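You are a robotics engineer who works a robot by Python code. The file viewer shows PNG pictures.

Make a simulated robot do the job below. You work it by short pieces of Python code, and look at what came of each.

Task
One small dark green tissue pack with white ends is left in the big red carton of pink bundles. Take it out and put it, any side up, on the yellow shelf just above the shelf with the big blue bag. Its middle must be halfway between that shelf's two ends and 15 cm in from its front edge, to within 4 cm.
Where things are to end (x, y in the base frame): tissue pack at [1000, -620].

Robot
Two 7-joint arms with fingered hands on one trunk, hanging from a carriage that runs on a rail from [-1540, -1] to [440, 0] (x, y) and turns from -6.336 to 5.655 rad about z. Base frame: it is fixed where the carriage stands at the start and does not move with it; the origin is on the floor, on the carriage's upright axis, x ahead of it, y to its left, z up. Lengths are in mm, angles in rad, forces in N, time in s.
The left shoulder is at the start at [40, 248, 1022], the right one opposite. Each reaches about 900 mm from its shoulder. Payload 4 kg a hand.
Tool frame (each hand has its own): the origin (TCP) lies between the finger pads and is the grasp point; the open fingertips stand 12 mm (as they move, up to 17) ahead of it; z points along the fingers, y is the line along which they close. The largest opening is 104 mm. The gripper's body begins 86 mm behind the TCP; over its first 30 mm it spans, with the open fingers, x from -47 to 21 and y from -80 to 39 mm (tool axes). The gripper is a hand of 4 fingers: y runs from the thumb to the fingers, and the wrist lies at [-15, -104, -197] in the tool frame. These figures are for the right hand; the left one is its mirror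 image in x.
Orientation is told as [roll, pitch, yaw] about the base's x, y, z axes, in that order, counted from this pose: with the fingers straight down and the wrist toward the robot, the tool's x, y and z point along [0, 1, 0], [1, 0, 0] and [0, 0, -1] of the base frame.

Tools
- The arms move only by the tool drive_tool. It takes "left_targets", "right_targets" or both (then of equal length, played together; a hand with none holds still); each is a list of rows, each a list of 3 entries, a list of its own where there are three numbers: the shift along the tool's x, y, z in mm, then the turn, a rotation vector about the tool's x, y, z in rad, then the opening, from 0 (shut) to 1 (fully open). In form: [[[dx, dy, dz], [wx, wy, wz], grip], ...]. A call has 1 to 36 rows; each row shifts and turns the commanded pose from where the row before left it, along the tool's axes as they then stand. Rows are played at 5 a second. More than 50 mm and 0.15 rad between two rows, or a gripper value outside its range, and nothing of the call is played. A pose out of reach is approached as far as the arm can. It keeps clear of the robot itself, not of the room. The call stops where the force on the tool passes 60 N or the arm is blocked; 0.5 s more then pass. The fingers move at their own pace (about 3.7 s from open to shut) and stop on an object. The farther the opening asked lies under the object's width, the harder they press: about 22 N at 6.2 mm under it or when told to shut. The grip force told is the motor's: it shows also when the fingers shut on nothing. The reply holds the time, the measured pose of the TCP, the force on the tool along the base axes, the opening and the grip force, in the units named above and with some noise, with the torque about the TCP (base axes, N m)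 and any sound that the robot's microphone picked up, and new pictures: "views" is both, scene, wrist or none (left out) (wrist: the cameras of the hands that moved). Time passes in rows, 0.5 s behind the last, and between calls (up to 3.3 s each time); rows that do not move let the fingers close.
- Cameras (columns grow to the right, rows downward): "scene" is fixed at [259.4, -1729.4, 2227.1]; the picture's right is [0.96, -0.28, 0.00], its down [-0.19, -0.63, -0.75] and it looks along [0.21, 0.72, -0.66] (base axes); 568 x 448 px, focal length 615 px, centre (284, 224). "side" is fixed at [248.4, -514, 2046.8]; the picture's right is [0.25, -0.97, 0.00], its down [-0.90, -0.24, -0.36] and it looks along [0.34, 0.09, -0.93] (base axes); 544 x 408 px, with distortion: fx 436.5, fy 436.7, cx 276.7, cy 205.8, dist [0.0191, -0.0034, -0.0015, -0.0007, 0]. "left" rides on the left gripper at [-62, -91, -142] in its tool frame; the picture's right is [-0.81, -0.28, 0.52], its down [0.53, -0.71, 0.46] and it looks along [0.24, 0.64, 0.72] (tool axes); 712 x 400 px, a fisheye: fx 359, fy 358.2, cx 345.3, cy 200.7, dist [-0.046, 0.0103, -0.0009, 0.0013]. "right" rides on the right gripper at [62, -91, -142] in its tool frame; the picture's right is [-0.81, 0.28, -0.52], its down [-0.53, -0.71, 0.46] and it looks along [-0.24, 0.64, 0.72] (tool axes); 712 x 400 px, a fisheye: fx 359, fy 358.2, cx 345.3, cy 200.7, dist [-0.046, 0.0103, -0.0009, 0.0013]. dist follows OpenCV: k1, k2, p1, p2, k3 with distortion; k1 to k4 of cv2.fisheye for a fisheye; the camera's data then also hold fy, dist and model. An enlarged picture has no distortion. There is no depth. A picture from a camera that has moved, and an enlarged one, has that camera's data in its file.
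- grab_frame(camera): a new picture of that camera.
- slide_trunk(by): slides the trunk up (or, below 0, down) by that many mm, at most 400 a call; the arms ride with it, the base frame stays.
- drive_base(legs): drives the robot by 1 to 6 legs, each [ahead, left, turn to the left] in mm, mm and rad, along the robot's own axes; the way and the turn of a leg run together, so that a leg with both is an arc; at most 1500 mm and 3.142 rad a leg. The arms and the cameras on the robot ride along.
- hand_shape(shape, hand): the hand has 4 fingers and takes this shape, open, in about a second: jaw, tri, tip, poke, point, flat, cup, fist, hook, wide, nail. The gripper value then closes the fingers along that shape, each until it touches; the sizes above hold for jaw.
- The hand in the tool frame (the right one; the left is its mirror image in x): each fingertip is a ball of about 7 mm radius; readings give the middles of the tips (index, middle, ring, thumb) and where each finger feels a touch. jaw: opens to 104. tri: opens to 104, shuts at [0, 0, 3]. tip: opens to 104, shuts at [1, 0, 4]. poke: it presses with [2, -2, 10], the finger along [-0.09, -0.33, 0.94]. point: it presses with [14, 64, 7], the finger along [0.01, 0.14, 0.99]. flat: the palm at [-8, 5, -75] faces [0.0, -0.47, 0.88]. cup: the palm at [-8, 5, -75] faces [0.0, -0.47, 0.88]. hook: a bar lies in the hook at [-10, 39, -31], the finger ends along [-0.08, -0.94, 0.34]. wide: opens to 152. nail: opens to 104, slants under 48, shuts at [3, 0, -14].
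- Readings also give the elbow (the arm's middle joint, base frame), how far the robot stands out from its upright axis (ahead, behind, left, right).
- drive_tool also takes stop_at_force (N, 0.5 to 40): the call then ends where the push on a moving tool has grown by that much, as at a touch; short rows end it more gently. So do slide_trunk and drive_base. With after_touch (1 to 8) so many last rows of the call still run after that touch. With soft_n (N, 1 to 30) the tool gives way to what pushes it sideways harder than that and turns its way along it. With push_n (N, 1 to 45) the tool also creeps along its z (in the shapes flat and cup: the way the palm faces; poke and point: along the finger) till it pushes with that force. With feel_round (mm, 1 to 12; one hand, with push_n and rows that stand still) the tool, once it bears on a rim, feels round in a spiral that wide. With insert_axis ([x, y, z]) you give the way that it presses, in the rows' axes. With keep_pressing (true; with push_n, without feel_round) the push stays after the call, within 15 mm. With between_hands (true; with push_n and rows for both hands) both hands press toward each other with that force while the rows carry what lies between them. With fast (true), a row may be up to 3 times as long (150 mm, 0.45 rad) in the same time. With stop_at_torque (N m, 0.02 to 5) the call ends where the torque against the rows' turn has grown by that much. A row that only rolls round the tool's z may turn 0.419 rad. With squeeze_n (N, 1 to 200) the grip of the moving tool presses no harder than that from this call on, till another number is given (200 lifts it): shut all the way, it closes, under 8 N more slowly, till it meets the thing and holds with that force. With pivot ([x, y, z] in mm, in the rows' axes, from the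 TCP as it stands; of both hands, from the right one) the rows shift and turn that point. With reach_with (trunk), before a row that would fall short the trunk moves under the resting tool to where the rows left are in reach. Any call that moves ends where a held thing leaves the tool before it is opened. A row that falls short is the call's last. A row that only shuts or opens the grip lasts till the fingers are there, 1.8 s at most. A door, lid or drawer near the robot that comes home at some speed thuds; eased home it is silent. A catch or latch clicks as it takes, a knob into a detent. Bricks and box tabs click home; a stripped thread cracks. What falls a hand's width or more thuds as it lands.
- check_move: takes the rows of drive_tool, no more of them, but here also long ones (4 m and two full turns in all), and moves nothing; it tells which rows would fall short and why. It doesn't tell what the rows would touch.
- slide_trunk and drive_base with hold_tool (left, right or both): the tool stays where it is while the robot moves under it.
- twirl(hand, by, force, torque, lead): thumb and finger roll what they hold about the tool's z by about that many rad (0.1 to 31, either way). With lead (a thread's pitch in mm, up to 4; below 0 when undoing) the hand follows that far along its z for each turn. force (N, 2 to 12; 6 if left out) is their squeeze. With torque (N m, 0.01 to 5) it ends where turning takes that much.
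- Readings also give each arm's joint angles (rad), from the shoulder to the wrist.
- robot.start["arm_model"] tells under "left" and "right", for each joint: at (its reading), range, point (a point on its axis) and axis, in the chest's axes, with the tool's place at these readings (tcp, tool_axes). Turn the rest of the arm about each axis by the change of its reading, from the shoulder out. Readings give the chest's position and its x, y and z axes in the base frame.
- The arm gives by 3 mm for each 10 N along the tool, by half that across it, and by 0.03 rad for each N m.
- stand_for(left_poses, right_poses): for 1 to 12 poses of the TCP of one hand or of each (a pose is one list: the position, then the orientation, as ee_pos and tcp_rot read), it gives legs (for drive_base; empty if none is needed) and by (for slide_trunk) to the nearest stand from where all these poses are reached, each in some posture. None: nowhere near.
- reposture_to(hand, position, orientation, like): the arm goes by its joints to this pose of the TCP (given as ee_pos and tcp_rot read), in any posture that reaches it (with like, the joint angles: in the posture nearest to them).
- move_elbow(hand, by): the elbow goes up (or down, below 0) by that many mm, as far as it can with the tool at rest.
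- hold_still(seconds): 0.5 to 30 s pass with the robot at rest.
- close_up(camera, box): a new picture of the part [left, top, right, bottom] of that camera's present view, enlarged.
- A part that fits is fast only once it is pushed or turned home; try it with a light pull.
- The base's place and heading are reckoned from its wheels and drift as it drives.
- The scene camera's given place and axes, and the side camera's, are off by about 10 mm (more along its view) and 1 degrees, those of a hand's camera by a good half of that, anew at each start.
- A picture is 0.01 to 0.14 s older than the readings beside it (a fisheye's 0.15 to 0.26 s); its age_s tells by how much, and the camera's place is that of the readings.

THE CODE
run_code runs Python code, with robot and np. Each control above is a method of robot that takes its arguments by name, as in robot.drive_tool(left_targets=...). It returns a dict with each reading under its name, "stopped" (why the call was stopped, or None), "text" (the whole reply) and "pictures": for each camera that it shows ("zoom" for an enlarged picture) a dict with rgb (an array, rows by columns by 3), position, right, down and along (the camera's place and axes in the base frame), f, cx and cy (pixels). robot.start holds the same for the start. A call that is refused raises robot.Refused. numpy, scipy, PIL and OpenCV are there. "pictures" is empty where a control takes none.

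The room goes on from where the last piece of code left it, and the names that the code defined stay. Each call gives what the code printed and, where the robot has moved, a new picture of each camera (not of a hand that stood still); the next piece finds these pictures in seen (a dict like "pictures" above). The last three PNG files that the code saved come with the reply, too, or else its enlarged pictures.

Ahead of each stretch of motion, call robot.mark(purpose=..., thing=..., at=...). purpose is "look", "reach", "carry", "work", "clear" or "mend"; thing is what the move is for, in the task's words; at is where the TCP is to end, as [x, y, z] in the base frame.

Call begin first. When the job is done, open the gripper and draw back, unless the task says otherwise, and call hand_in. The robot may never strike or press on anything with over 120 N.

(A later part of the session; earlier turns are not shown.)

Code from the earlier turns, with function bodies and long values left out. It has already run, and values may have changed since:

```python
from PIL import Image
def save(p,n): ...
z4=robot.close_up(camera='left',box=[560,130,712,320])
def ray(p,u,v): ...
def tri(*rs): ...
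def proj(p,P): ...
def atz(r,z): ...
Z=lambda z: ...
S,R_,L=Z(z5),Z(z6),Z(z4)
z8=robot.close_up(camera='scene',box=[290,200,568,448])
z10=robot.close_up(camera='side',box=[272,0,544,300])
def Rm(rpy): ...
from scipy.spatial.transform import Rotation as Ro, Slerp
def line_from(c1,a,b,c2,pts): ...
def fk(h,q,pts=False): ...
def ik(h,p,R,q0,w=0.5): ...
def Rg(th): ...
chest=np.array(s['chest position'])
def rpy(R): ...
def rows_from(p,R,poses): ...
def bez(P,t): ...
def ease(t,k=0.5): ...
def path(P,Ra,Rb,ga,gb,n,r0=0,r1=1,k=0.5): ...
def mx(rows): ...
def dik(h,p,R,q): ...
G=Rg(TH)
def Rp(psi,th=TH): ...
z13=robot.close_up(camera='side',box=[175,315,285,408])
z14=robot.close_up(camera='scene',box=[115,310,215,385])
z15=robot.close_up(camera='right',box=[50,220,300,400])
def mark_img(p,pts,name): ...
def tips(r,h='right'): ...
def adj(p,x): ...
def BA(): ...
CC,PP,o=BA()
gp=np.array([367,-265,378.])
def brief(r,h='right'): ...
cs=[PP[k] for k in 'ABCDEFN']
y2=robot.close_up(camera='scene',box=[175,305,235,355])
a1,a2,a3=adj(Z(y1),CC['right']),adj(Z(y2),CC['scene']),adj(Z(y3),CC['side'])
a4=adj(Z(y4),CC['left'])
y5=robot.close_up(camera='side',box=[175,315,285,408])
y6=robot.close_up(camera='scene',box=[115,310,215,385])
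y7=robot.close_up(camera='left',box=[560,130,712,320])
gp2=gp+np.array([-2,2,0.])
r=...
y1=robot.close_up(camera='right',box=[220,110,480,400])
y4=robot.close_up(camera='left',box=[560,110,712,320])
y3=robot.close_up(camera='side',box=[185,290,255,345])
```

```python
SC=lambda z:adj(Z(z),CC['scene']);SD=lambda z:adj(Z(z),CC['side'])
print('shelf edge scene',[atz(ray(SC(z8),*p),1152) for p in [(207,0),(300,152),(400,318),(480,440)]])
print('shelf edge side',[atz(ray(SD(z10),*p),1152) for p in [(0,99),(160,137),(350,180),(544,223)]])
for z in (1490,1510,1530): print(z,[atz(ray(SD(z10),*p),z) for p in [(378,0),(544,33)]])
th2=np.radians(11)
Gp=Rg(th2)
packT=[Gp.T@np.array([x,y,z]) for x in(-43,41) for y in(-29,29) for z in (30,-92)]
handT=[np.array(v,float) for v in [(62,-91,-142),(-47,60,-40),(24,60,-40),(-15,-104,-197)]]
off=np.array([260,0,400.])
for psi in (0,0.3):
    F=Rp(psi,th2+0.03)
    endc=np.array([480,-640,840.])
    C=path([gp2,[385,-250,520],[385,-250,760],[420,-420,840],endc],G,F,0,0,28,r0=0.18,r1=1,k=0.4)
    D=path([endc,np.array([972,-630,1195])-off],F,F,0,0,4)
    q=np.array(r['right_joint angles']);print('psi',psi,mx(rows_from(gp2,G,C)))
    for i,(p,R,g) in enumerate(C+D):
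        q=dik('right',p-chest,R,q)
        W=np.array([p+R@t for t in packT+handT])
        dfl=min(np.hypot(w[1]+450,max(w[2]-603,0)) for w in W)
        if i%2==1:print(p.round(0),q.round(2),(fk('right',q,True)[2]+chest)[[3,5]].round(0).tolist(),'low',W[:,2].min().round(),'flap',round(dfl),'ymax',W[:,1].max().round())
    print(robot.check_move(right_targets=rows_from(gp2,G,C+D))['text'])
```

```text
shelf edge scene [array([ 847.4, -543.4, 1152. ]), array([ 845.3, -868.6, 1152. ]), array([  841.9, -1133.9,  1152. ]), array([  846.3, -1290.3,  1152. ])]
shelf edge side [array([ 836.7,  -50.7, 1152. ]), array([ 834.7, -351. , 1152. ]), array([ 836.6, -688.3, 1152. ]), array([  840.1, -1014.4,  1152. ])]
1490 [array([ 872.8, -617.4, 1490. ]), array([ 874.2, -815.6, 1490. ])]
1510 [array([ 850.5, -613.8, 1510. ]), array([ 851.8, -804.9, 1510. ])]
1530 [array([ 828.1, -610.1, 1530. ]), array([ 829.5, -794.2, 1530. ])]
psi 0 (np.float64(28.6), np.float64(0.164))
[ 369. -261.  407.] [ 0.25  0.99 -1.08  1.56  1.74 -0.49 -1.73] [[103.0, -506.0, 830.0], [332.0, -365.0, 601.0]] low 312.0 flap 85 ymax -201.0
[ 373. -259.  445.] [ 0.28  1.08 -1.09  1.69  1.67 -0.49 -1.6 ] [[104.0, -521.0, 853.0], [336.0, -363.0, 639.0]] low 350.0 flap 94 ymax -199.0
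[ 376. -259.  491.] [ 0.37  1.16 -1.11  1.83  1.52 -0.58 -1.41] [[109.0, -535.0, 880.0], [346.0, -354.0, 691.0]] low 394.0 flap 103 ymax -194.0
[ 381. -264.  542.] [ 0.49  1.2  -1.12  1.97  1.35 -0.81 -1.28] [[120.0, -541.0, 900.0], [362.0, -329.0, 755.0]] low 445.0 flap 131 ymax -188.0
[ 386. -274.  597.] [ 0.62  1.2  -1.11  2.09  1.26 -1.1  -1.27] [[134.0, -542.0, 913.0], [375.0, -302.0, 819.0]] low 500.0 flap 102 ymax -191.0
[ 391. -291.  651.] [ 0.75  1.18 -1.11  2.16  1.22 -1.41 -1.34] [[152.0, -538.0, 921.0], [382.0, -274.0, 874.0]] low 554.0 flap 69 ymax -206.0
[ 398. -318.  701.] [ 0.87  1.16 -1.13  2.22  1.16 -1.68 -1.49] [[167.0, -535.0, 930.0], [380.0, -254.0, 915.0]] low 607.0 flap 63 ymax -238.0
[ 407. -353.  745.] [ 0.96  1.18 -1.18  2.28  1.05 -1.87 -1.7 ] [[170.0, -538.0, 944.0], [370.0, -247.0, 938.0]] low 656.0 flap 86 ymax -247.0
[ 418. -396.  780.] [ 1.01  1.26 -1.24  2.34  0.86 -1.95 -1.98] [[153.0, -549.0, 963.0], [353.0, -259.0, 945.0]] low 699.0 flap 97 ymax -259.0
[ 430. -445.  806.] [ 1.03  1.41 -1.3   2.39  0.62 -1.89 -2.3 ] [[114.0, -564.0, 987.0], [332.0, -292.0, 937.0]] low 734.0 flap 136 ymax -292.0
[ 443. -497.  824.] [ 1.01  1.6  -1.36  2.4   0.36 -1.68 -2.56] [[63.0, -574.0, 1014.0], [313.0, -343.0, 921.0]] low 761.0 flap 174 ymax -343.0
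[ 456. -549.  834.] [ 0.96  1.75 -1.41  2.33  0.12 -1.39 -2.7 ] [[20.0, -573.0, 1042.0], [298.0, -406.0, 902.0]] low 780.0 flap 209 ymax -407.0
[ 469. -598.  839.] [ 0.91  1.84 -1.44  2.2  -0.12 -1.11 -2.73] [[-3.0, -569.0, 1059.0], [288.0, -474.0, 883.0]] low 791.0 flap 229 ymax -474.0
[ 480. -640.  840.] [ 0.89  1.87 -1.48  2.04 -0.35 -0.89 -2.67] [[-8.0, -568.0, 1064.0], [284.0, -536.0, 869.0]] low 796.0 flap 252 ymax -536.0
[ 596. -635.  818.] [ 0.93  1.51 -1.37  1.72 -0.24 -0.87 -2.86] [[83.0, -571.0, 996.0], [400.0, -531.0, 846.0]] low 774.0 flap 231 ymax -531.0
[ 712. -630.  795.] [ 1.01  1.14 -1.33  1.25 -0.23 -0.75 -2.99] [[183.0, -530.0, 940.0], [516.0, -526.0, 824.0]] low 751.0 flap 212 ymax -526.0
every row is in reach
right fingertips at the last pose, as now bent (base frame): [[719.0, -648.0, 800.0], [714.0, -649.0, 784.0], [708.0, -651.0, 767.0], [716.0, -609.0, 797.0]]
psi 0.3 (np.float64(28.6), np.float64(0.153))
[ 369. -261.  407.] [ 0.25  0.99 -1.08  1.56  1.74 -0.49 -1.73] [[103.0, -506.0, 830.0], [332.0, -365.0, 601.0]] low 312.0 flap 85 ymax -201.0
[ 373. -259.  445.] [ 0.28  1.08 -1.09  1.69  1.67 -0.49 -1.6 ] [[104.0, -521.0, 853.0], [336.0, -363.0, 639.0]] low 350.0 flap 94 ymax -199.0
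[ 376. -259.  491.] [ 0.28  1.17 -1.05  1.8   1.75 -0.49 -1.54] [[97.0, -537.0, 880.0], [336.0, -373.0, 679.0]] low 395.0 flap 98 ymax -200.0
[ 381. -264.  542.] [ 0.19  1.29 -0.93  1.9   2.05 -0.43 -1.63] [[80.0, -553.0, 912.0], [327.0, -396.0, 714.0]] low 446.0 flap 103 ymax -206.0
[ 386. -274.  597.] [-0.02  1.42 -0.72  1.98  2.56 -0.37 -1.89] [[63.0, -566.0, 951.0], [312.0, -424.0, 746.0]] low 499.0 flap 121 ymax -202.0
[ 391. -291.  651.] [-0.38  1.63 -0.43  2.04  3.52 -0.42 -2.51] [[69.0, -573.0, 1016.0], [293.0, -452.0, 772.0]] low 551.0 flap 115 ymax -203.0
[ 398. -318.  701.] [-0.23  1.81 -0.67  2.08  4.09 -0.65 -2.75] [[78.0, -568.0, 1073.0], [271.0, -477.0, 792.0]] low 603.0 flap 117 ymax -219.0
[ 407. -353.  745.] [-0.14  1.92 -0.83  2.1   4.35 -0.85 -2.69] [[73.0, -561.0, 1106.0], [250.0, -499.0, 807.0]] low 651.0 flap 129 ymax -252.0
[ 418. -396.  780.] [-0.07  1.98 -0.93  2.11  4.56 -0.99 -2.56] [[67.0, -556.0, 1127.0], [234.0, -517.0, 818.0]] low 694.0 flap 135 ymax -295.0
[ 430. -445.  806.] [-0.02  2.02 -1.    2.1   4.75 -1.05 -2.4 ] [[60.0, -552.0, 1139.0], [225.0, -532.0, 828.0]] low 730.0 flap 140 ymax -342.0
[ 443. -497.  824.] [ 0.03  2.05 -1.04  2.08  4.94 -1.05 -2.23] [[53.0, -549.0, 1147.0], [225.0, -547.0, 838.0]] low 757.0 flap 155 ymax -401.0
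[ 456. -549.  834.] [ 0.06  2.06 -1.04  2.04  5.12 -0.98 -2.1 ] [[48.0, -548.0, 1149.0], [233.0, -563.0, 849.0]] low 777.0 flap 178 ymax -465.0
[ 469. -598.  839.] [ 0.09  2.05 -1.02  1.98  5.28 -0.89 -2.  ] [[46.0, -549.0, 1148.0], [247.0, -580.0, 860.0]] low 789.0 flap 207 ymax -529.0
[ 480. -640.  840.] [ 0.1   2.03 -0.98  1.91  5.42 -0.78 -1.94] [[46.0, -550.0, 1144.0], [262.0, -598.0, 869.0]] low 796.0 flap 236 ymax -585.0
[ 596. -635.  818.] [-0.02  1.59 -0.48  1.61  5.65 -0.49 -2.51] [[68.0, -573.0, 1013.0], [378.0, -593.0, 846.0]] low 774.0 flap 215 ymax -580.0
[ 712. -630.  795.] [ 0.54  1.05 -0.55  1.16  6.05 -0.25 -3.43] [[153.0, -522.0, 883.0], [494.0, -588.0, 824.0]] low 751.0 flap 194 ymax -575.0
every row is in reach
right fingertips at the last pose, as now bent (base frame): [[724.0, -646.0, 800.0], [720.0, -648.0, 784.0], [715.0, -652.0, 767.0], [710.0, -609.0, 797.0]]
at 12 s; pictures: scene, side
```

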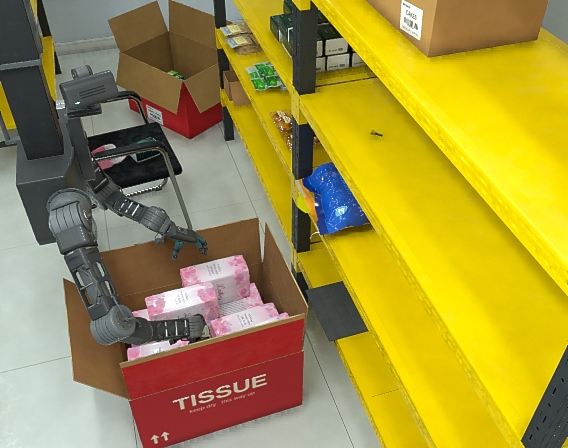

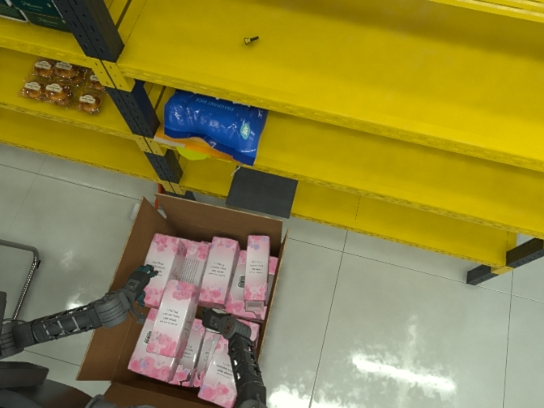

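```python
F=Rp(0,th2+0.02)
endc=np.array([480,-620,830.])
qa=dik('right',np.array([381,-260,535.])-chest,G,r['right_joint angles'])
qb=dik('right',endc-chest,F,[0.7,1.5,-1.0,2.1,-0.35,-0.95,-2.4]);print(qa.round(2),qb.round(2),(fk('right',qb,True)[2]+chest)[3])
n=30;C=[]
ctrl=[gp2,[390,-250,520],[385,-240,760],[440,-400,830],endc]
for i in range(1,n+1):
    t=i/n;u=ease(float(np.clip((t-0.25)/0.75,0,1)),0.35)
    R=G if u==0 else (F if i==n else Ro.from_matrix(fk('right',qa+(qb-qa)*u)[1]).as_matrix())
    C.append((bez(ctrl,ease(t,0.4)),R,0))
print(mx(rows_from(gp2,G,C)))
n=35;C=[]
for i in range(1,n+1):
    t=i/n;u=ease(float(np.clip((t-0.22)/0.78,0,1)),0.3)
    R=G if u==0 else (F if i==n else Ro.from_matrix(fk('right',qa+(qb-qa)*u)[1]).as_matrix())
    C.append((bez(ctrl,ease(t,0.3)),R,0))
rowsC=rows_from(gp2,G,C);print(mx(rowsC))
D=path([endc,np.array([972,-620,1190])-off],F,F,0,0,4)
q=np.array(r['right_joint angles'])
for i,(p,R,g) in enumerate(C+D):
    q=dik('right',p-chest,R,q)
    W=np.array([p+R@t for t in packT+handT])
    dfl=min(np.hypot(w[1]+450,max(w[2]-603,0)) for w in W)
    if i%2==0:print(p.round(0),q.round(2),(fk('right',q,True)[2]+chest)[[3,5]].round(0).tolist(),'pack',W[:8].min(0).round(),W[:8].max(0).round(),'flap',round(dfl))
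print(robot.check_move(right_targets=rows_from(gp2,G,C+D[-1:]))['text'])
```

```text
[ 0.42  1.26 -1.13  1.93  1.63 -0.54 -1.38] [ 0.48  1.87 -1.16  2.08 -0.37 -1.   -2.54] [  20.63415986 -567.31998324 1085.86919838]
(np.float64(26.0), np.float64(0.169))
(np.float64(21.5), np.float64(0.136))
[ 367. -262.  390.] [ 0.23  0.95 -1.07  1.5   1.77 -0.49 -1.8 ] [[103.0, -498.0, 820.0], [330.0, -366.0, 584.0]] pack [ 322. -291.  295.] [ 414. -233.  423.] flap 84
[ 371. -260.  418.] [ 0.26  1.02 -1.08  1.6   1.71 -0.49 -1.69] [[104.0, -510.0, 837.0], [334.0, -364.0, 612.0]] pack [ 326. -289.  323.] [ 418. -231.  451.] flap 87
[ 375. -258.  451.] [ 0.29  1.08 -1.09  1.7   1.66 -0.5  -1.58] [[105.0, -522.0, 856.0], [338.0, -363.0, 645.0]] pack [ 330. -287.  356.] [ 422. -229.  483.] flap 97
[ 379. -258.  487.] [ 0.32  1.15 -1.08  1.81  1.62 -0.52 -1.47] [[104.0, -534.0, 877.0], [342.0, -362.0, 682.0]] pack [ 334. -287.  393.] [ 426. -229.  520.] flap 101
[ 382. -259.  527.] [ 0.38  1.23 -1.09  1.94  1.46 -0.57 -1.33] [[104.0, -545.0, 901.0], [342.0, -351.0, 727.0]] pack [ 334. -298.  429.] [ 436. -225.  564.] flap 113
[ 386. -264.  569.] [ 0.44  1.29 -1.08  2.08  1.25 -0.68 -1.24] [[103.0, -553.0, 922.0], [338.0, -333.0, 776.0]] pack [ 333. -318.  466.] [ 452. -222.  612.] flap 132
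[ 391. -272.  611.] [ 0.5   1.33 -1.07  2.21  1.12 -0.83 -1.24] [[103.0, -558.0, 938.0], [333.0, -316.0, 822.0]] pack [ 334. -340.  508.] [ 467. -222.  658.] flap 110
[ 397. -285.  651.] [ 0.57  1.36 -1.05  2.31  1.03 -1.   -1.31] [[104.0, -561.0, 951.0], [326.0, -302.0, 863.0]] pack [ 337. -364.  552.] [ 482. -229.  700.] flap 86
[ 403. -302.  689.] [ 0.63  1.39 -1.03  2.39  0.97 -1.16 -1.43] [[103.0, -563.0, 962.0], [319.0, -292.0, 896.0]] pack [ 343. -389.  599.] [ 497. -244.  736.] flap 71
[ 410. -325.  723.] [ 0.68  1.42 -1.02  2.44  0.9  -1.3  -1.6 ] [[100.0, -566.0, 973.0], [310.0, -288.0, 920.0]] pack [ 352. -413.  647.] [ 510. -268.  765.] flap 71
[ 418. -353.  753.] [ 0.71  1.47 -1.02  2.48  0.82 -1.39 -1.79] [[91.0, -569.0, 987.0], [303.0, -292.0, 934.0]] pack [ 363. -436.  681.] [ 521. -301.  798.] flap 92
[ 427. -386.  777.] [ 0.72  1.54 -1.03  2.5   0.71 -1.42 -2.  ] [[76.0, -572.0, 1005.0], [296.0, -304.0, 938.0]] pack [ 376. -468.  709.] [ 531. -331.  827.] flap 120
[ 437. -422.  796.] [ 0.71  1.63 -1.05  2.49  0.57 -1.4  -2.2 ] [[57.0, -574.0, 1025.0], [290.0, -325.0, 935.0]] pack [ 391. -503.  732.] [ 539. -365.  849.] flap 130
[ 447. -462.  811.] [ 0.67  1.72 -1.07  2.46  0.4  -1.32 -2.36] [[38.0, -573.0, 1047.0], [286.0, -355.0, 924.0]] pack [ 405. -536.  750.] [ 547. -405.  865.] flap 145
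[ 456. -502.  820.] [ 0.63  1.8  -1.1   2.4   0.22 -1.23 -2.47] [[24.0, -571.0, 1066.0], [284.0, -391.0, 909.0]] pack [ 419. -567.  764.] [ 554. -451.  874.] flap 172
[ 465. -543.  826.] [ 0.59  1.85 -1.14  2.31  0.02 -1.13 -2.54] [[17.0, -568.0, 1079.0], [283.0, -431.0, 892.0]] pack [ 431. -596.  774.] [ 560. -498.  878.] flap 202
[ 473. -583.  829.] [ 0.55  1.87 -1.17  2.2  -0.18 -1.06 -2.56] [[16.0, -567.0, 1084.0], [283.0, -474.0, 874.0]] pack [ 441. -624.  782.] [ 567. -546.  877.] flap 214
[ 480. -620.  830.] [ 0.53  1.86 -1.2   2.08 -0.37 -1.   -2.55] [[18.0, -568.0, 1082.0], [284.0, -516.0, 857.0]] pack [ 449. -649.  787.] [ 573. -591.  874.] flap 232
[ 596. -620.  810.] [ 0.57  1.48 -1.02  1.74 -0.27 -0.91 -2.87] [[84.0, -570.0, 984.0], [400.0, -516.0, 837.0]] pack [ 565. -649.  767.] [ 689. -591.  854.] flap 216
[ 712. -620.  790.] [ 0.76  1.08 -0.96  1.26 -0.3  -0.75 -3.12] [[174.0, -522.0, 905.0], [516.0, -516.0, 817.0]] pack [ 681. -649.  747.] [ 805. -591.  834.] flap 202
every row is in reach
right fingertips at the last pose, as now bent (base frame): [[719.0, -638.0, 795.0], [714.0, -639.0, 779.0], [709.0, -641.0, 763.0], [716.0, -599.0, 793.0]]
at 12 s; pictures: scene, side
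```

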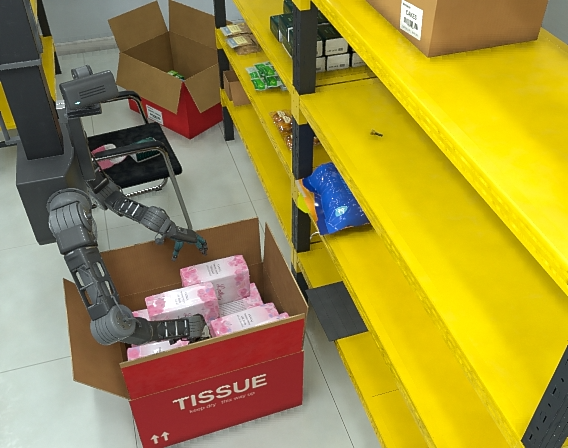

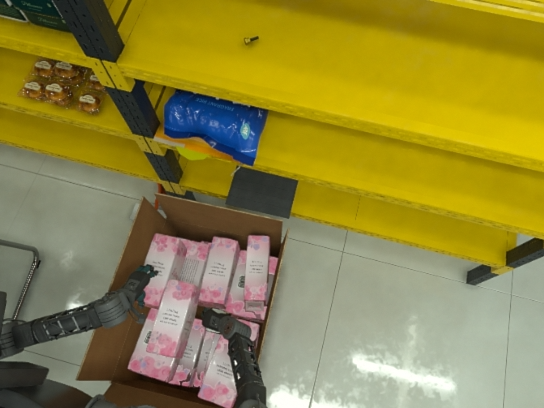

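```python
robot.mark(purpose='carry',thing='small dark green tissue pack',at=[970,-620,1193])
r=robot.drive_tool(right_targets=rowsC)
brief(r)
def zoom_at(cam,P,w,h):
    base=robot.grab_frame(camera=cam)['pictures'][cam]
    u,v=proj(base,P);H,W=base['rgb'].shape[:2]
    return robot.close_up(camera=cam,box=[int(max(0,u-w/2)),int(max(0,v-h/2)),int(min(W,u+w/2)),int(min(H,v+h/2))])
P=np.array(r['right_ee_pos'])+[20,0,0]
w1=zoom_at('scene',P,110,86);w2=zoom_at('side',P,90,68);w3=zoom_at('right',P,260,260)
save(Z(w1),'a.png');save(Z(w2),'b.png');save(Z(w3),'c.png')
```

```text
stopped None
time_s: 20.0
right_ee_pos: [479.9, -619.6, 830.3]
right_tcp_rot: [1.354, 0.001, -1.568]
right_contact_force: [-0.6, 0.5, -1.3]
right_torque: [0.01, 0.05, -0.02]
right_opening: 19.1
right_finger_force: 16.2
right_shape: jaw
right_fingertips: [[5.1, 14.8, 3.8], [-12.5, 16.7, 4.3], [-28.3, 21.9, -0.2], [0.6, -16.6, 3.1]]
right_joint angles: [0.51, 1.859, -1.187, 2.077, -0.365, -1.0, -2.552]
right_elbow: [18.9, -569.9, 1084.9]
right joints allow a turn about the tool's z of: [1.222, -1.396]
trunk travel left (down, up): [-144.0, 619.0]
robot x, y, heading: [-1.0, 2.3, 0.0]
stands out: [496.0, 94.0, 346.0, 674.0]
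chest position: [0.7, -0.1, 1020.9]
chest axes: [[1.0, 0.0, 0.0], [0.0, 1.0, 0.0001], [0.0, -0.0001, 1.0]]
at 20 s; pictures: scene, right, side, a.png, b.png, c.png
```

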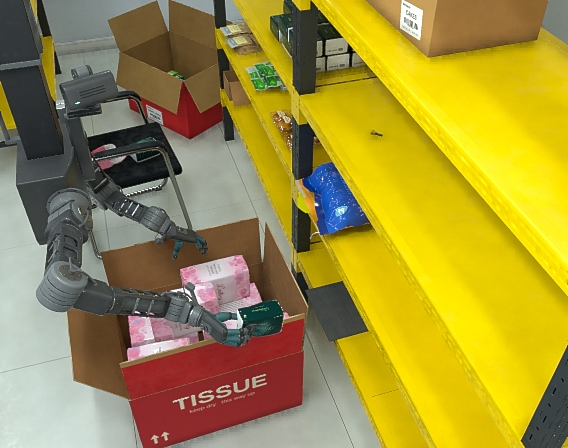

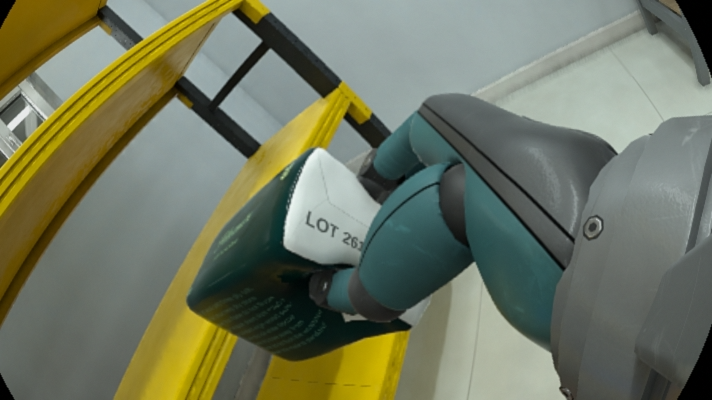

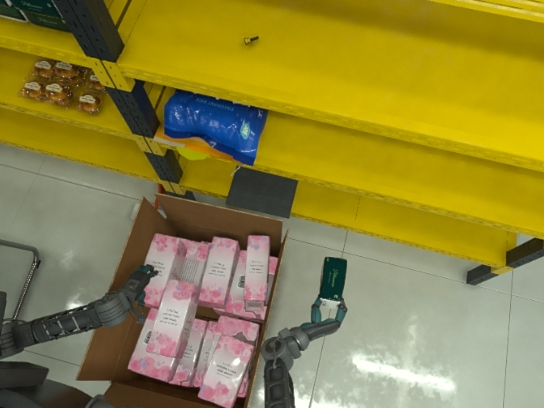

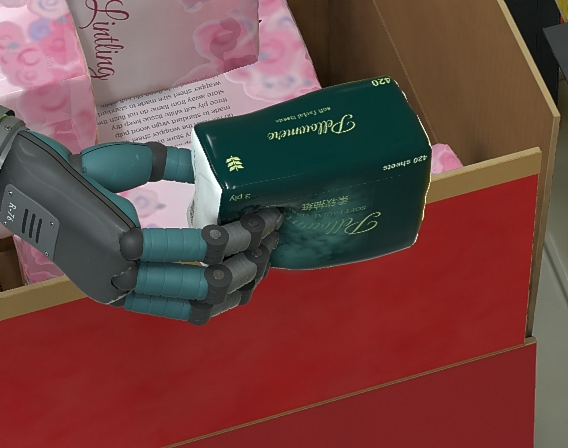

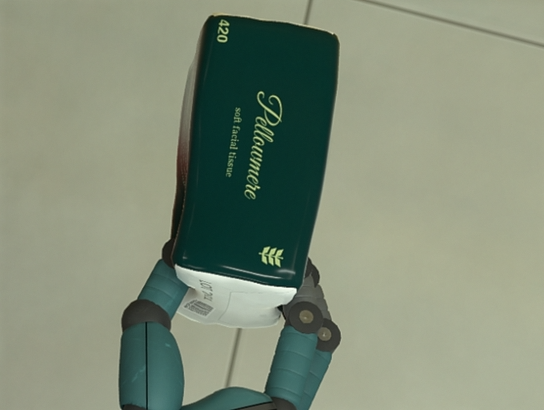

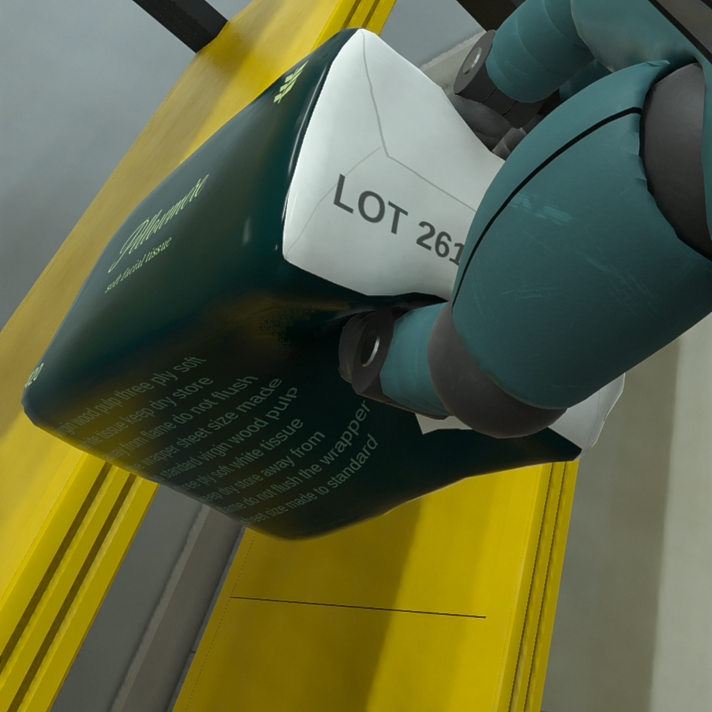

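```python
RC=lambda z:adj(Z(z),CC['right'])
b1,b2,b3=SC(w1),SD(w2),RC(w3);T0=np.array(r['right_ee_pos'])
def rel(*rs):
    P,e=tri(*rs);return (P-T0).round(1),e
print('D',rel(ray(b1,222,190),ray(b2,300,287),ray(b3,360,30)))
print('C',rel(ray(b1,195,127),ray(b2,176,264),ray(b3,285,258)))
print('far top thumb',rel(ray(b1,395,80),ray(b2,208,17),ray(b3,24,405)))
print('far top finger',rel(ray(b1,430,148),ray(b2,338,36)))
print('wheat',rel(ray(b1,234,163),ray(b2,271,256),ray(b3,290,84)))
print('P',rel(ray(b1,345,126),ray(b2,268,105),ray(b3,125,250)))
print('far bottom thumb',rel(ray(b2,183,100),ray(b3,295,540)))
print('B',rel(ray(b2,178,312),ray(b3,581,455)))
def aty(r_,y):
    o,d=r_;return (o+d*(y-o[1])/d[1]-T0).round(1)
print('far bottom finger',aty(ray(b1,415,243),T0[1]-22),'far bottom thumb',aty(ray(b3,295,540),T0[1]+35),'B',aty(ray(b3,581,455),T0[1]+25))
```

```text
D (array([-21.5, -20.9,  46.6]), [2.3, 0.8, 2.6])
C (array([-24.3,  32.8,  40.4]), [1.7, 0.6, 2.1])
far top thumb (array([92.4, 41.6, 33.8]), [1.9, 2.8, 2.4])
far top finger (array([ 97.4, -15.3,  38.3]), [0.8, 0.8])
wheat (array([-11.6,  -6.3,  49.9]), [2.1, 0.5, 2.4])
P (array([55.7,  8.6, 42.8]), [1.0, 0.6, 1.4])
far bottom thumb (array([ 67.6,  42.4, -40.3]), [0.5, 0.5])
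B (array([-30.4,  25.7, -34.4]), [3.5, 3.5])
far bottom finger [ 87.4 -22.  -32.7] far bottom thumb [ 93.5  35.  -57. ] B [-22.9  25.  -40.8]
at 20 s; pictures: none, as the robot has not moved
```

```python
r=robot.slide_trunk(by=400);brief(r)
if r['stopped'] is None and r['right_opening']>10:
    r=robot.drive_base(legs=[[260,0,0]]);brief(r)
    P=np.array(r['right_ee_pos'])+[60,0,-20]
    w1=zoom_at('scene',P,170,134);w2=zoom_at('side',P,160,120)
    save(Z(w1),'a.png');save(Z(w2),'b.png')
    w3=robot.grab_frame(camera='right')['pictures']['right'];Image.fromarray(w3['rgb']).resize((1424,800),Image.LANCZOS).save('c.png')
```

```text
stopped None
time_s: 29.1
right_ee_pos: [480.0, -618.3, 1228.9]
right_tcp_rot: [1.354, 0.003, -1.569]
right_contact_force: [0.2, 0.1, -2.1]
right_torque: [-0.02, 0.02, -0.01]
right_opening: 19.3
right_finger_force: 16.3
right_shape: jaw
right_fingertips: [[5.1, 14.8, 3.8], [-12.5, 16.7, 4.3], [-28.0, 21.1, 0.0], [0.8, -16.6, 1.6]]
right_joint angles: [0.553, 1.852, -1.223, 2.077, -0.363, -0.997, -2.566]
right_elbow: [15.8, -568.7, 1479.2]
trunk travel left (down, up): [-544.0, 219.0]
robot x, y, heading: [-1.0, 2.3, 0.0]
stands out: [495.0, 94.0, 347.0, 674.0]
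chest position: [0.0, 0.2, 1422.1]
chest axes: [[1.0, 0.0, -0.0001], [0.0, 1.0, 0.0001], [0.0001, -0.0001, 1.0]]
stopped None
time_s: 31.3
right_ee_pos: [744.2, -617.7, 1229.6]
right_tcp_rot: [1.354, 0.003, -1.568]
right_contact_force: [0.1, -0.5, -1.8]
right_torque: [-0.01, 0.02, 0.0]
right_opening: 19.1
right_finger_force: 15.6
right_shape: jaw
right_fingertips: [[5.1, 14.8, 3.8], [-11.7, 16.2, 3.8], [-28.0, 21.1, 0.0], [0.8, -16.6, 1.6]]
right_joint angles: [0.553, 1.854, -1.222, 2.079, -0.361, -0.997, -2.567]
right_elbow: [282.1, -565.5, 1482.4]
trunk travel left (down, up): [-544.0, 219.0]
robot x, y, heading: [261.7, -3.8, 0.002]
stands out: [496.0, 94.0, 346.0, 673.0]
chest position: [264.8, -0.4, 1422.0]
chest axes: [[1.0, 0.0011, 0.0001], [-0.0011, 1.0, 0.0001], [-0.0001, -0.0001, 1.0]]
at 32 s; pictures: scene, right, left, side, a.png, b.png, c.png
```

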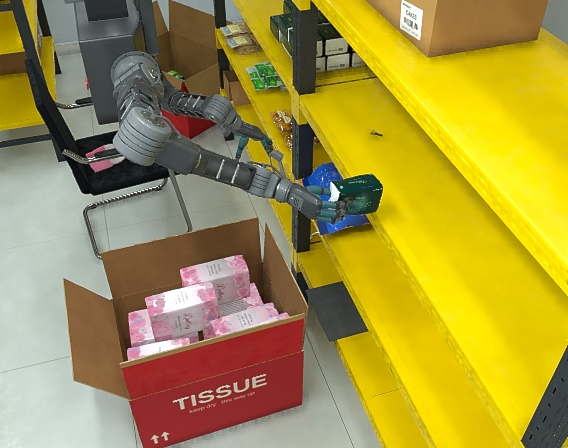

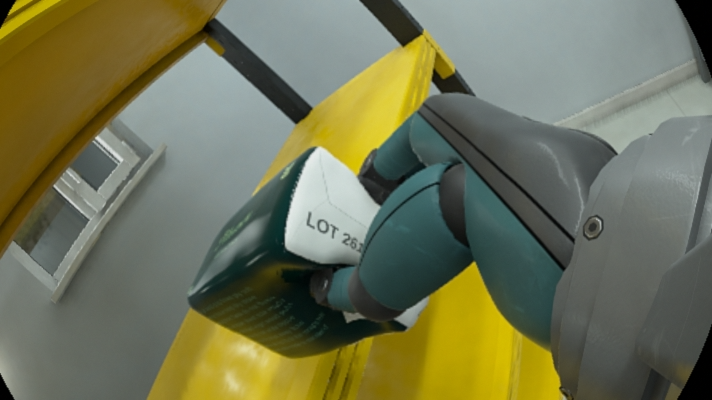

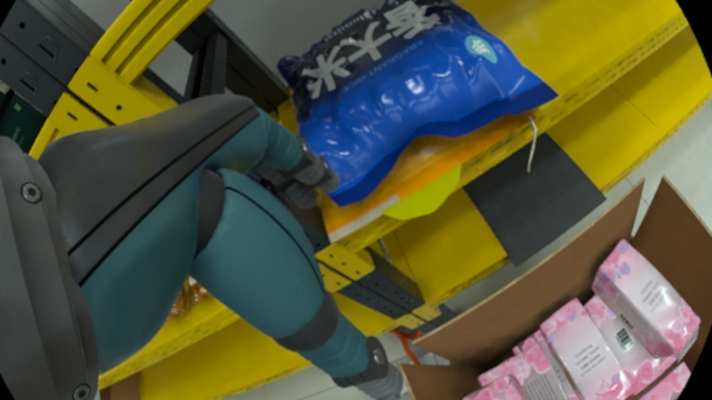

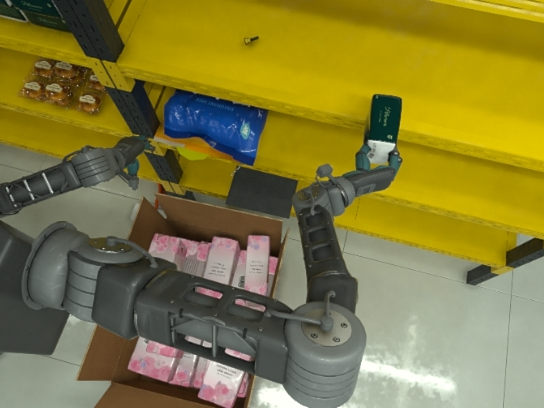

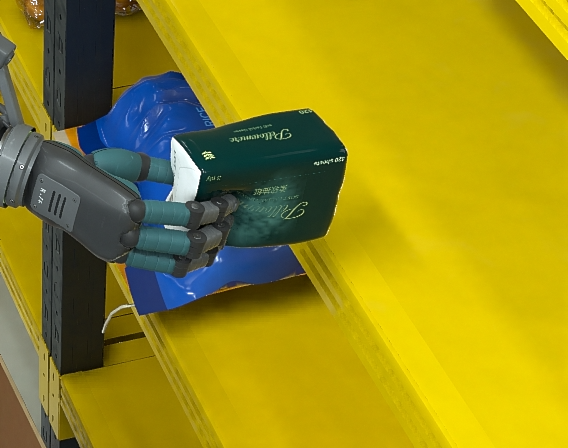

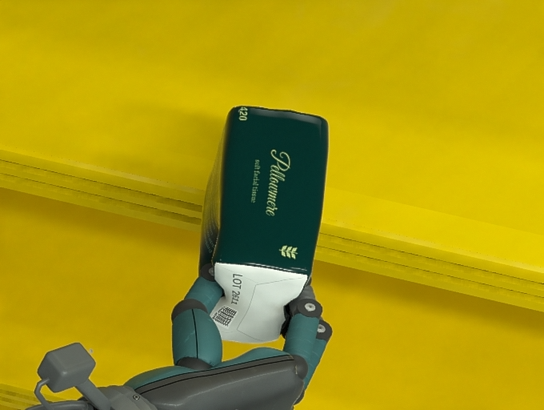

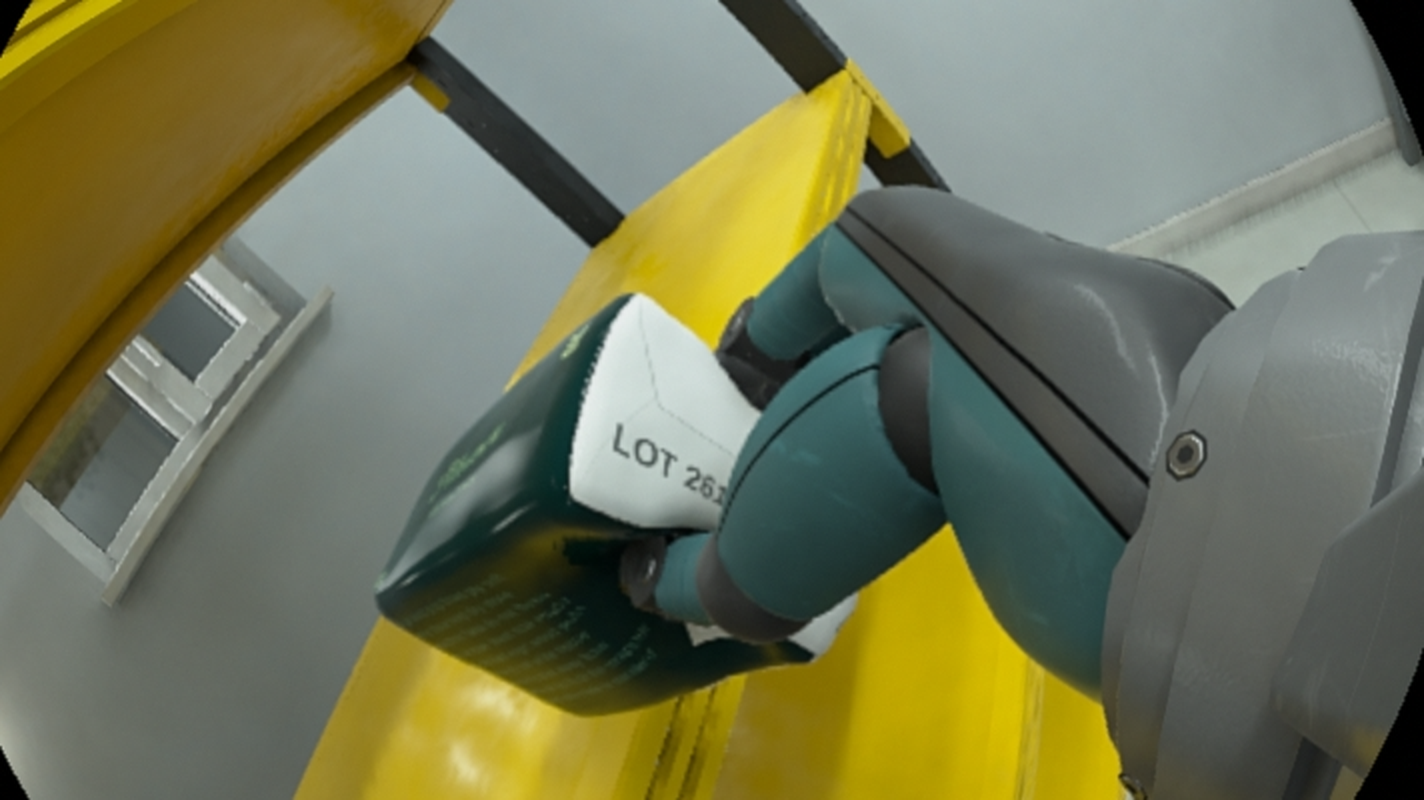

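```python
b1,b2,b3=SC(w1),SD(w2),adj(w3,CC['right']);T0=np.array(r['right_ee_pos'])
print('wheat',rel(ray(b1,208,155),ray(b2,289,252)),rel(ray(b1,208,155),ray(b2,289,252),ray(b3,287,172)))
print('C',rel(ray(b1,172,139),ray(b2,216,264)),rel(ray(b1,172,139),ray(b2,216,264),ray(b3,286,248)))
print('420',rel(ray(b1,305,112),ray(b2,243,115)))
print('right front corner',tri(ray(b3,424,35),ray(SC(z8),483,435)))
print('edge via side',line_from(b2,(0,151),(544,270),b3,[(424,37),(400,120),(339,352),(324,398)]))
print('edge via scene',line_from(SC(z8),(207,0),(480,440),b3,[(400,120),(339,352),(324,398)]))
Rn=Rm(r['right_tcp_rot'])
F2=Ro.from_rotvec([0.02,0,0]).as_matrix()@Rp(-0.04,np.radians(10.5))
hov=np.array([967,-627,1215.])
E=path([T0,[860,-622,1236],[960,-627,1236],hov],Rn,F2,0,0,11,k=0.7)
rowsE=rows_from(T0,Rn,E);print(mx(rowsE))
print(robot.check_move(right_targets=rows_from(T0,Rn,E+[(hov-[0,0,35],F2,0)]))['text'])
```

```text
wheat (array([-14.4,  -6.7,  53.6]), [0.5, 0.5]) (array([-14.3,  -6.6,  51.8]), [1.7, 0.5, 1.9])
C (array([-27.6,  32.2,  42.8]), [0.1, 0.1]) (array([-27.8,  32.1,  42. ]), [0.7, 0.6, 1.2])
420 (array([81. , 35.6, 42.1]), [0.7, 0.7])
right front corner (array([  851. , -1284.7,  1143.6]), [5.3, 5.3])
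edge via side [array([  872., -1359.,  1120.]), array([ 861., -961., 1129.]), array([ 870., -620., 1108.]), array([ 869., -572., 1109.])]
edge via scene [array([ 858., -957., 1131.]), array([ 873., -621., 1106.]), array([ 873., -573., 1105.])]
(np.float64(33.6), np.float64(0.007))
every row is in reach
right fingertips at the last pose, as now bent (base frame): [[971.0, -643.0, 1184.0], [968.0, -644.0, 1168.0], [961.0, -648.0, 1152.0], [970.0, -612.0, 1181.0]]
at 32 s; pictures: scene, side
```

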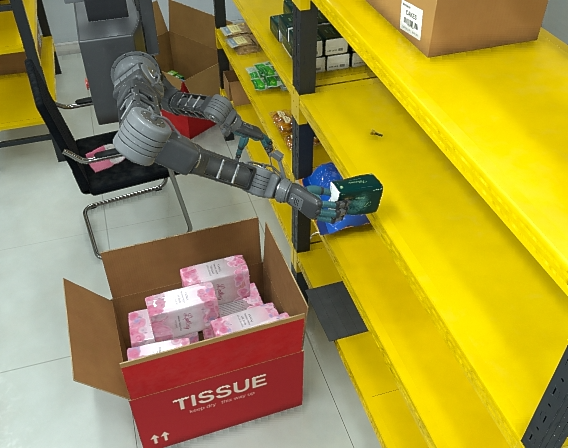

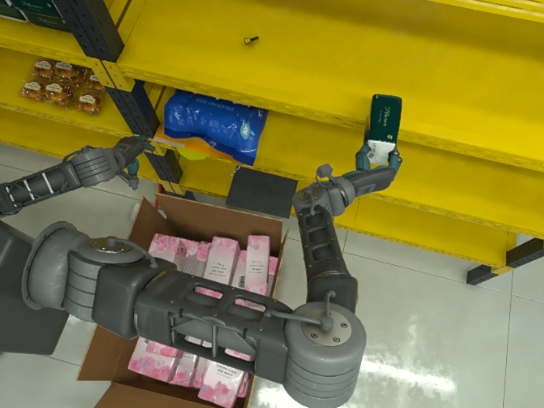

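```python
F2=Ro.from_rotvec([0.02,0,0]).as_matrix()@Rp(-0.04,np.radians(11))
hov=np.array([967,-627,1212.])
E=path([T0,[860,-622,1234],[960,-627,1234],hov],Rn,F2,0,0,11,k=0.7)
r=robot.drive_tool(right_targets=rows_from(T0,Rn,E));brief(r)
if r['stopped'] is None and np.linalg.norm(np.array(r['right_ee_pos'])-hov)<8:
    Lw=[(hov-[0,0,2.5*i],F2,0) for i in range(1,19)]
    r=robot.drive_tool(right_targets=rows_from(hov,F2,Lw),stop_at_force=3);brief(r)
P=np.array(r['right_ee_pos'])+[20,0,-10]
w1=zoom_at('scene',P,130,102);w2=zoom_at('side',P,120,90)
save(Z(w1),'a.png');save(Z(w2),'b.png')
```

```text
stopped None
time_s: 34.4
right_ee_pos: [966.3, -628.5, 1212.2]
right_tcp_rot: [1.383, 0.021, -1.612]
right_contact_force: [1.0, -0.5, -1.0]
right_torque: [0.01, 0.02, 0.05]
right_opening: 19.0
right_finger_force: 15.8
right_shape: jaw
right_fingertips: [[5.1, 14.8, 3.8], [-11.7, 16.2, 3.8], [-28.0, 21.1, 0.0], [0.6, -16.2, 1.8]]
right_joint angles: [0.988, 1.168, -1.281, 1.319, -0.206, -0.822, -2.986]
right_elbow: [437.8, -533.7, 1345.1]
right joints allow a turn about the tool's z of: [1.047, -2.094]
trunk travel left (down, up): [-544.0, 219.0]
robot x, y, heading: [267.1, 1.6, -0.001]
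stands out: [717.0, 94.0, 346.0, 683.0]
chest position: [265.1, -0.4, 1422.1]
chest axes: [[1.0, 0.001, -0.0002], [-0.001, 1.0, 0.0], [0.0002, 0.0, 1.0]]
stopped stopped in row 11 (right hand): the force on the tool changed by as much as was asked; the commanded pose now lies on the row's line, as far along as the tool got
time_s: 37.2
right_ee_pos: [968.3, -626.9, 1189.0]
right_tcp_rot: [1.385, 0.021, -1.611]
right_contact_force: [-0.3, 1.6, 1.3]
right_torque: [-0.06, -0.05, 0.03]
right_opening: 19.0
right_finger_force: 16.2
right_shape: jaw
right_fingertips: [[5.1, 14.8, 3.8], [-11.7, 16.2, 3.8], [-28.0, 21.1, 0.0], [0.6, -16.2, 1.8]]
right_joint angles: [0.956, 1.133, -1.286, 1.274, -0.26, -0.813, -2.927]
right_elbow: [449.5, -529.6, 1334.8]
right joints allow a turn about the tool's z of: [1.047, -1.92]
trunk travel left (down, up): [-544.0, 219.0]
robot x, y, heading: [267.1, 1.6, -0.001]
stands out: [718.0, 94.0, 346.0, 682.0]
chest position: [265.3, -0.4, 1422.1]
chest axes: [[1.0, 0.0011, 0.0], [-0.0011, 1.0, 0.0], [0.0, 0.0, 1.0]]
stopped in row 11 (right hand): the force on the tool changed by as much as was asked; the commanded pose now lies on the row's line, as far along as the tool got
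at 38 s; pictures: scene, right, side, a.png, b.png
```

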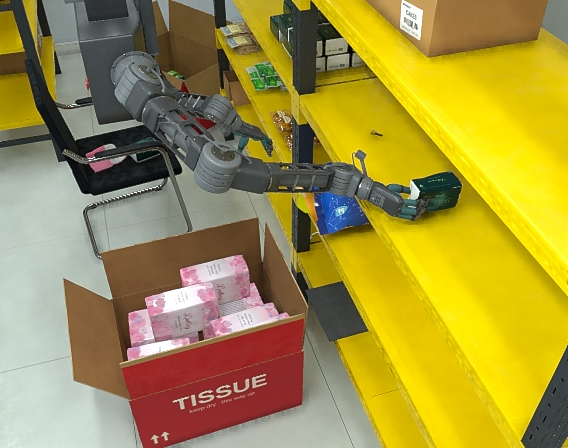

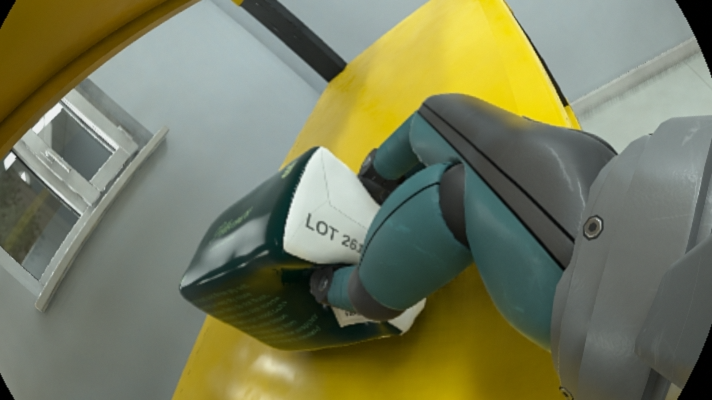

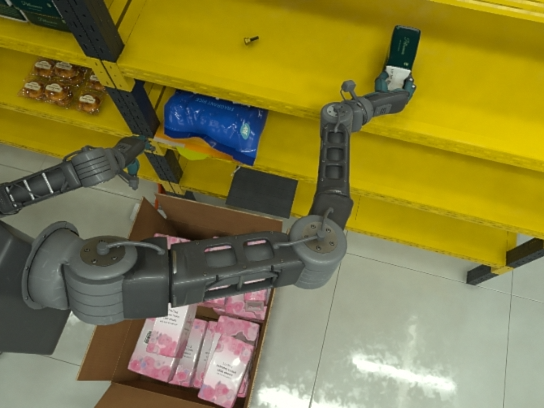

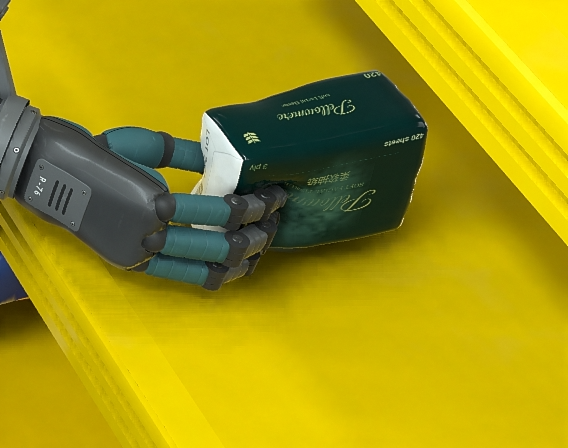

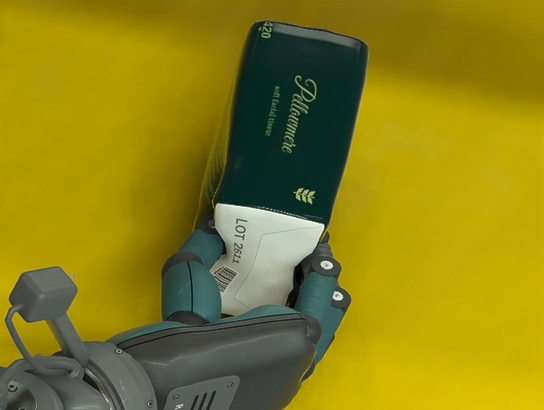

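```python
robot.mark(purpose='clear',thing='small dark green tissue pack',at=[750,-620,1240])
r=robot.drive_tool(right_targets=[[[0,0,0],[0,0,0],0.55],[[0,0,0],[0,0,0],0.92]]);brief(r)
w1=zoom_at('scene',P,130,102);w2=zoom_at('side',P,120,90)
save(Z(w1),'a.png');save(Z(w2),'b.png')
```

```text
stopped None
time_s: 39.2
right_ee_pos: [967.8, -627.5, 1187.6]
right_tcp_rot: [1.383, 0.021, -1.612]
right_contact_force: [-0.1, 0.2, -0.5]
right_mean force: [-0.28, 0.56, 0.35]
right_torque: [0.0, 0.03, 0.03]
right_opening: 96.6
right_finger_force: 0.0
right_shape: jaw
right_fingertips: [[6.3, 54.4, 4.1], [-10.7, 54.9, 4.1], [-27.6, 55.1, 0.9], [-0.1, -56.0, 2.9]]
right_joint angles: [0.956, 1.133, -1.286, 1.272, -0.258, -0.813, -2.927]
right_elbow: [449.5, -529.6, 1334.8]
right joints allow a turn about the tool's z of: [1.047, -1.92]
trunk travel left (down, up): [-544.0, 219.0]
robot x, y, heading: [267.1, 1.6, -0.001]
stands out: [719.0, 94.0, 346.0, 702.0]
chest position: [265.3, -0.4, 1422.1]
chest axes: [[1.0, 0.001, 0.0], [-0.001, 1.0, 0.0], [0.0, 0.0, 1.0]]
at 39 s; pictures: scene, right, side, a.png, b.png
```

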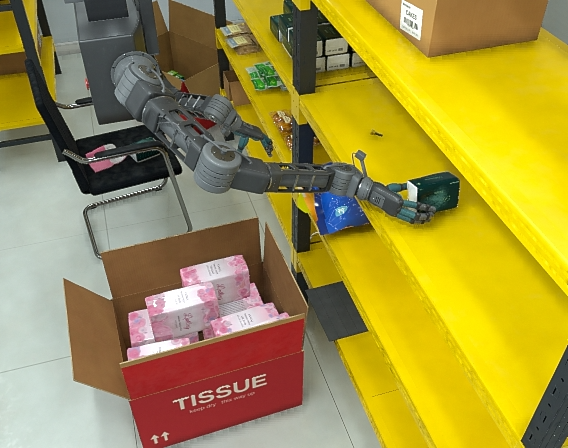

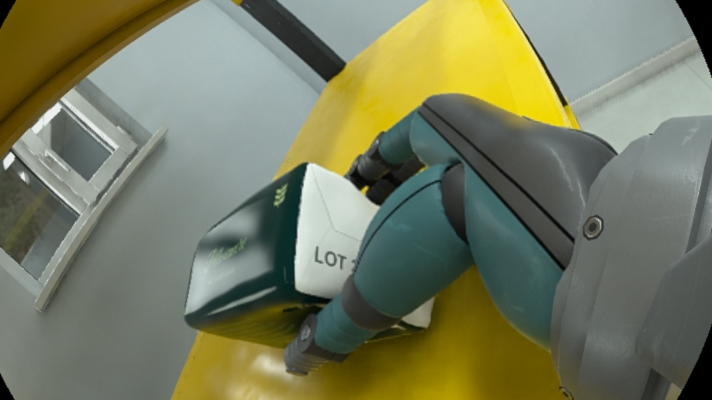

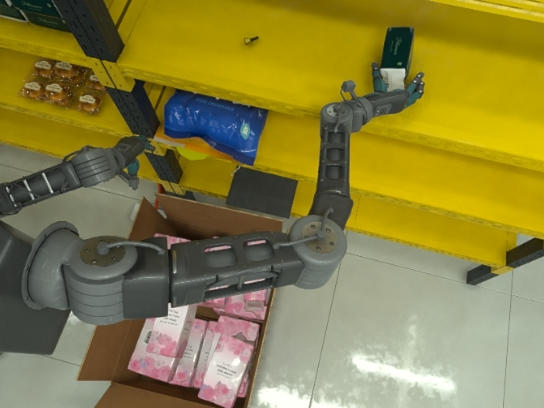

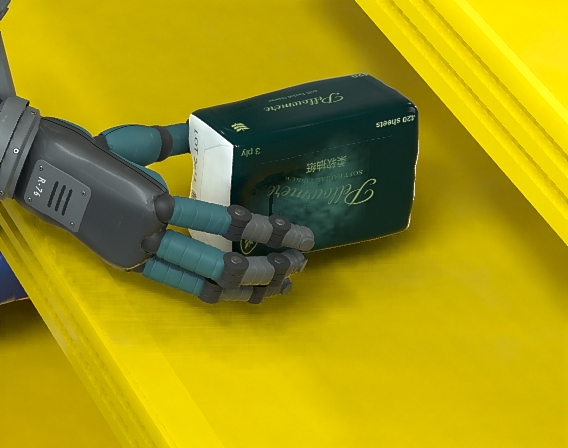

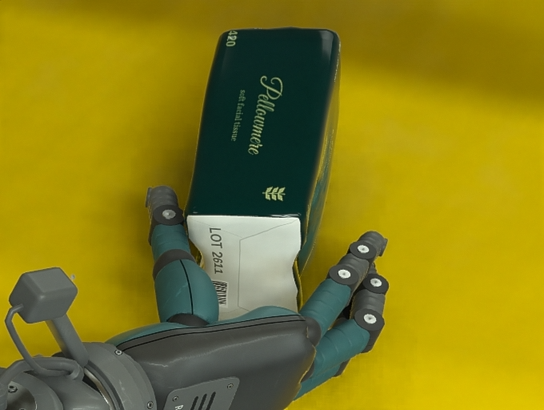

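```python
w3=robot.close_up(camera='right',box=[170,140,450,400]);save(Z(w3),'c.png')
w1=zoom_at('scene',P+[10,10,0],90,71);w2=zoom_at('side',P+[0,10,0],104,78)
save(Z(w1),'a.png');save(Z(w2),'b.png')
print(w3['text'])
```

```text
2.05 times; it has an f, cx and cy of its own
at 39 s; pictures: c.png, a.png, b.png
```

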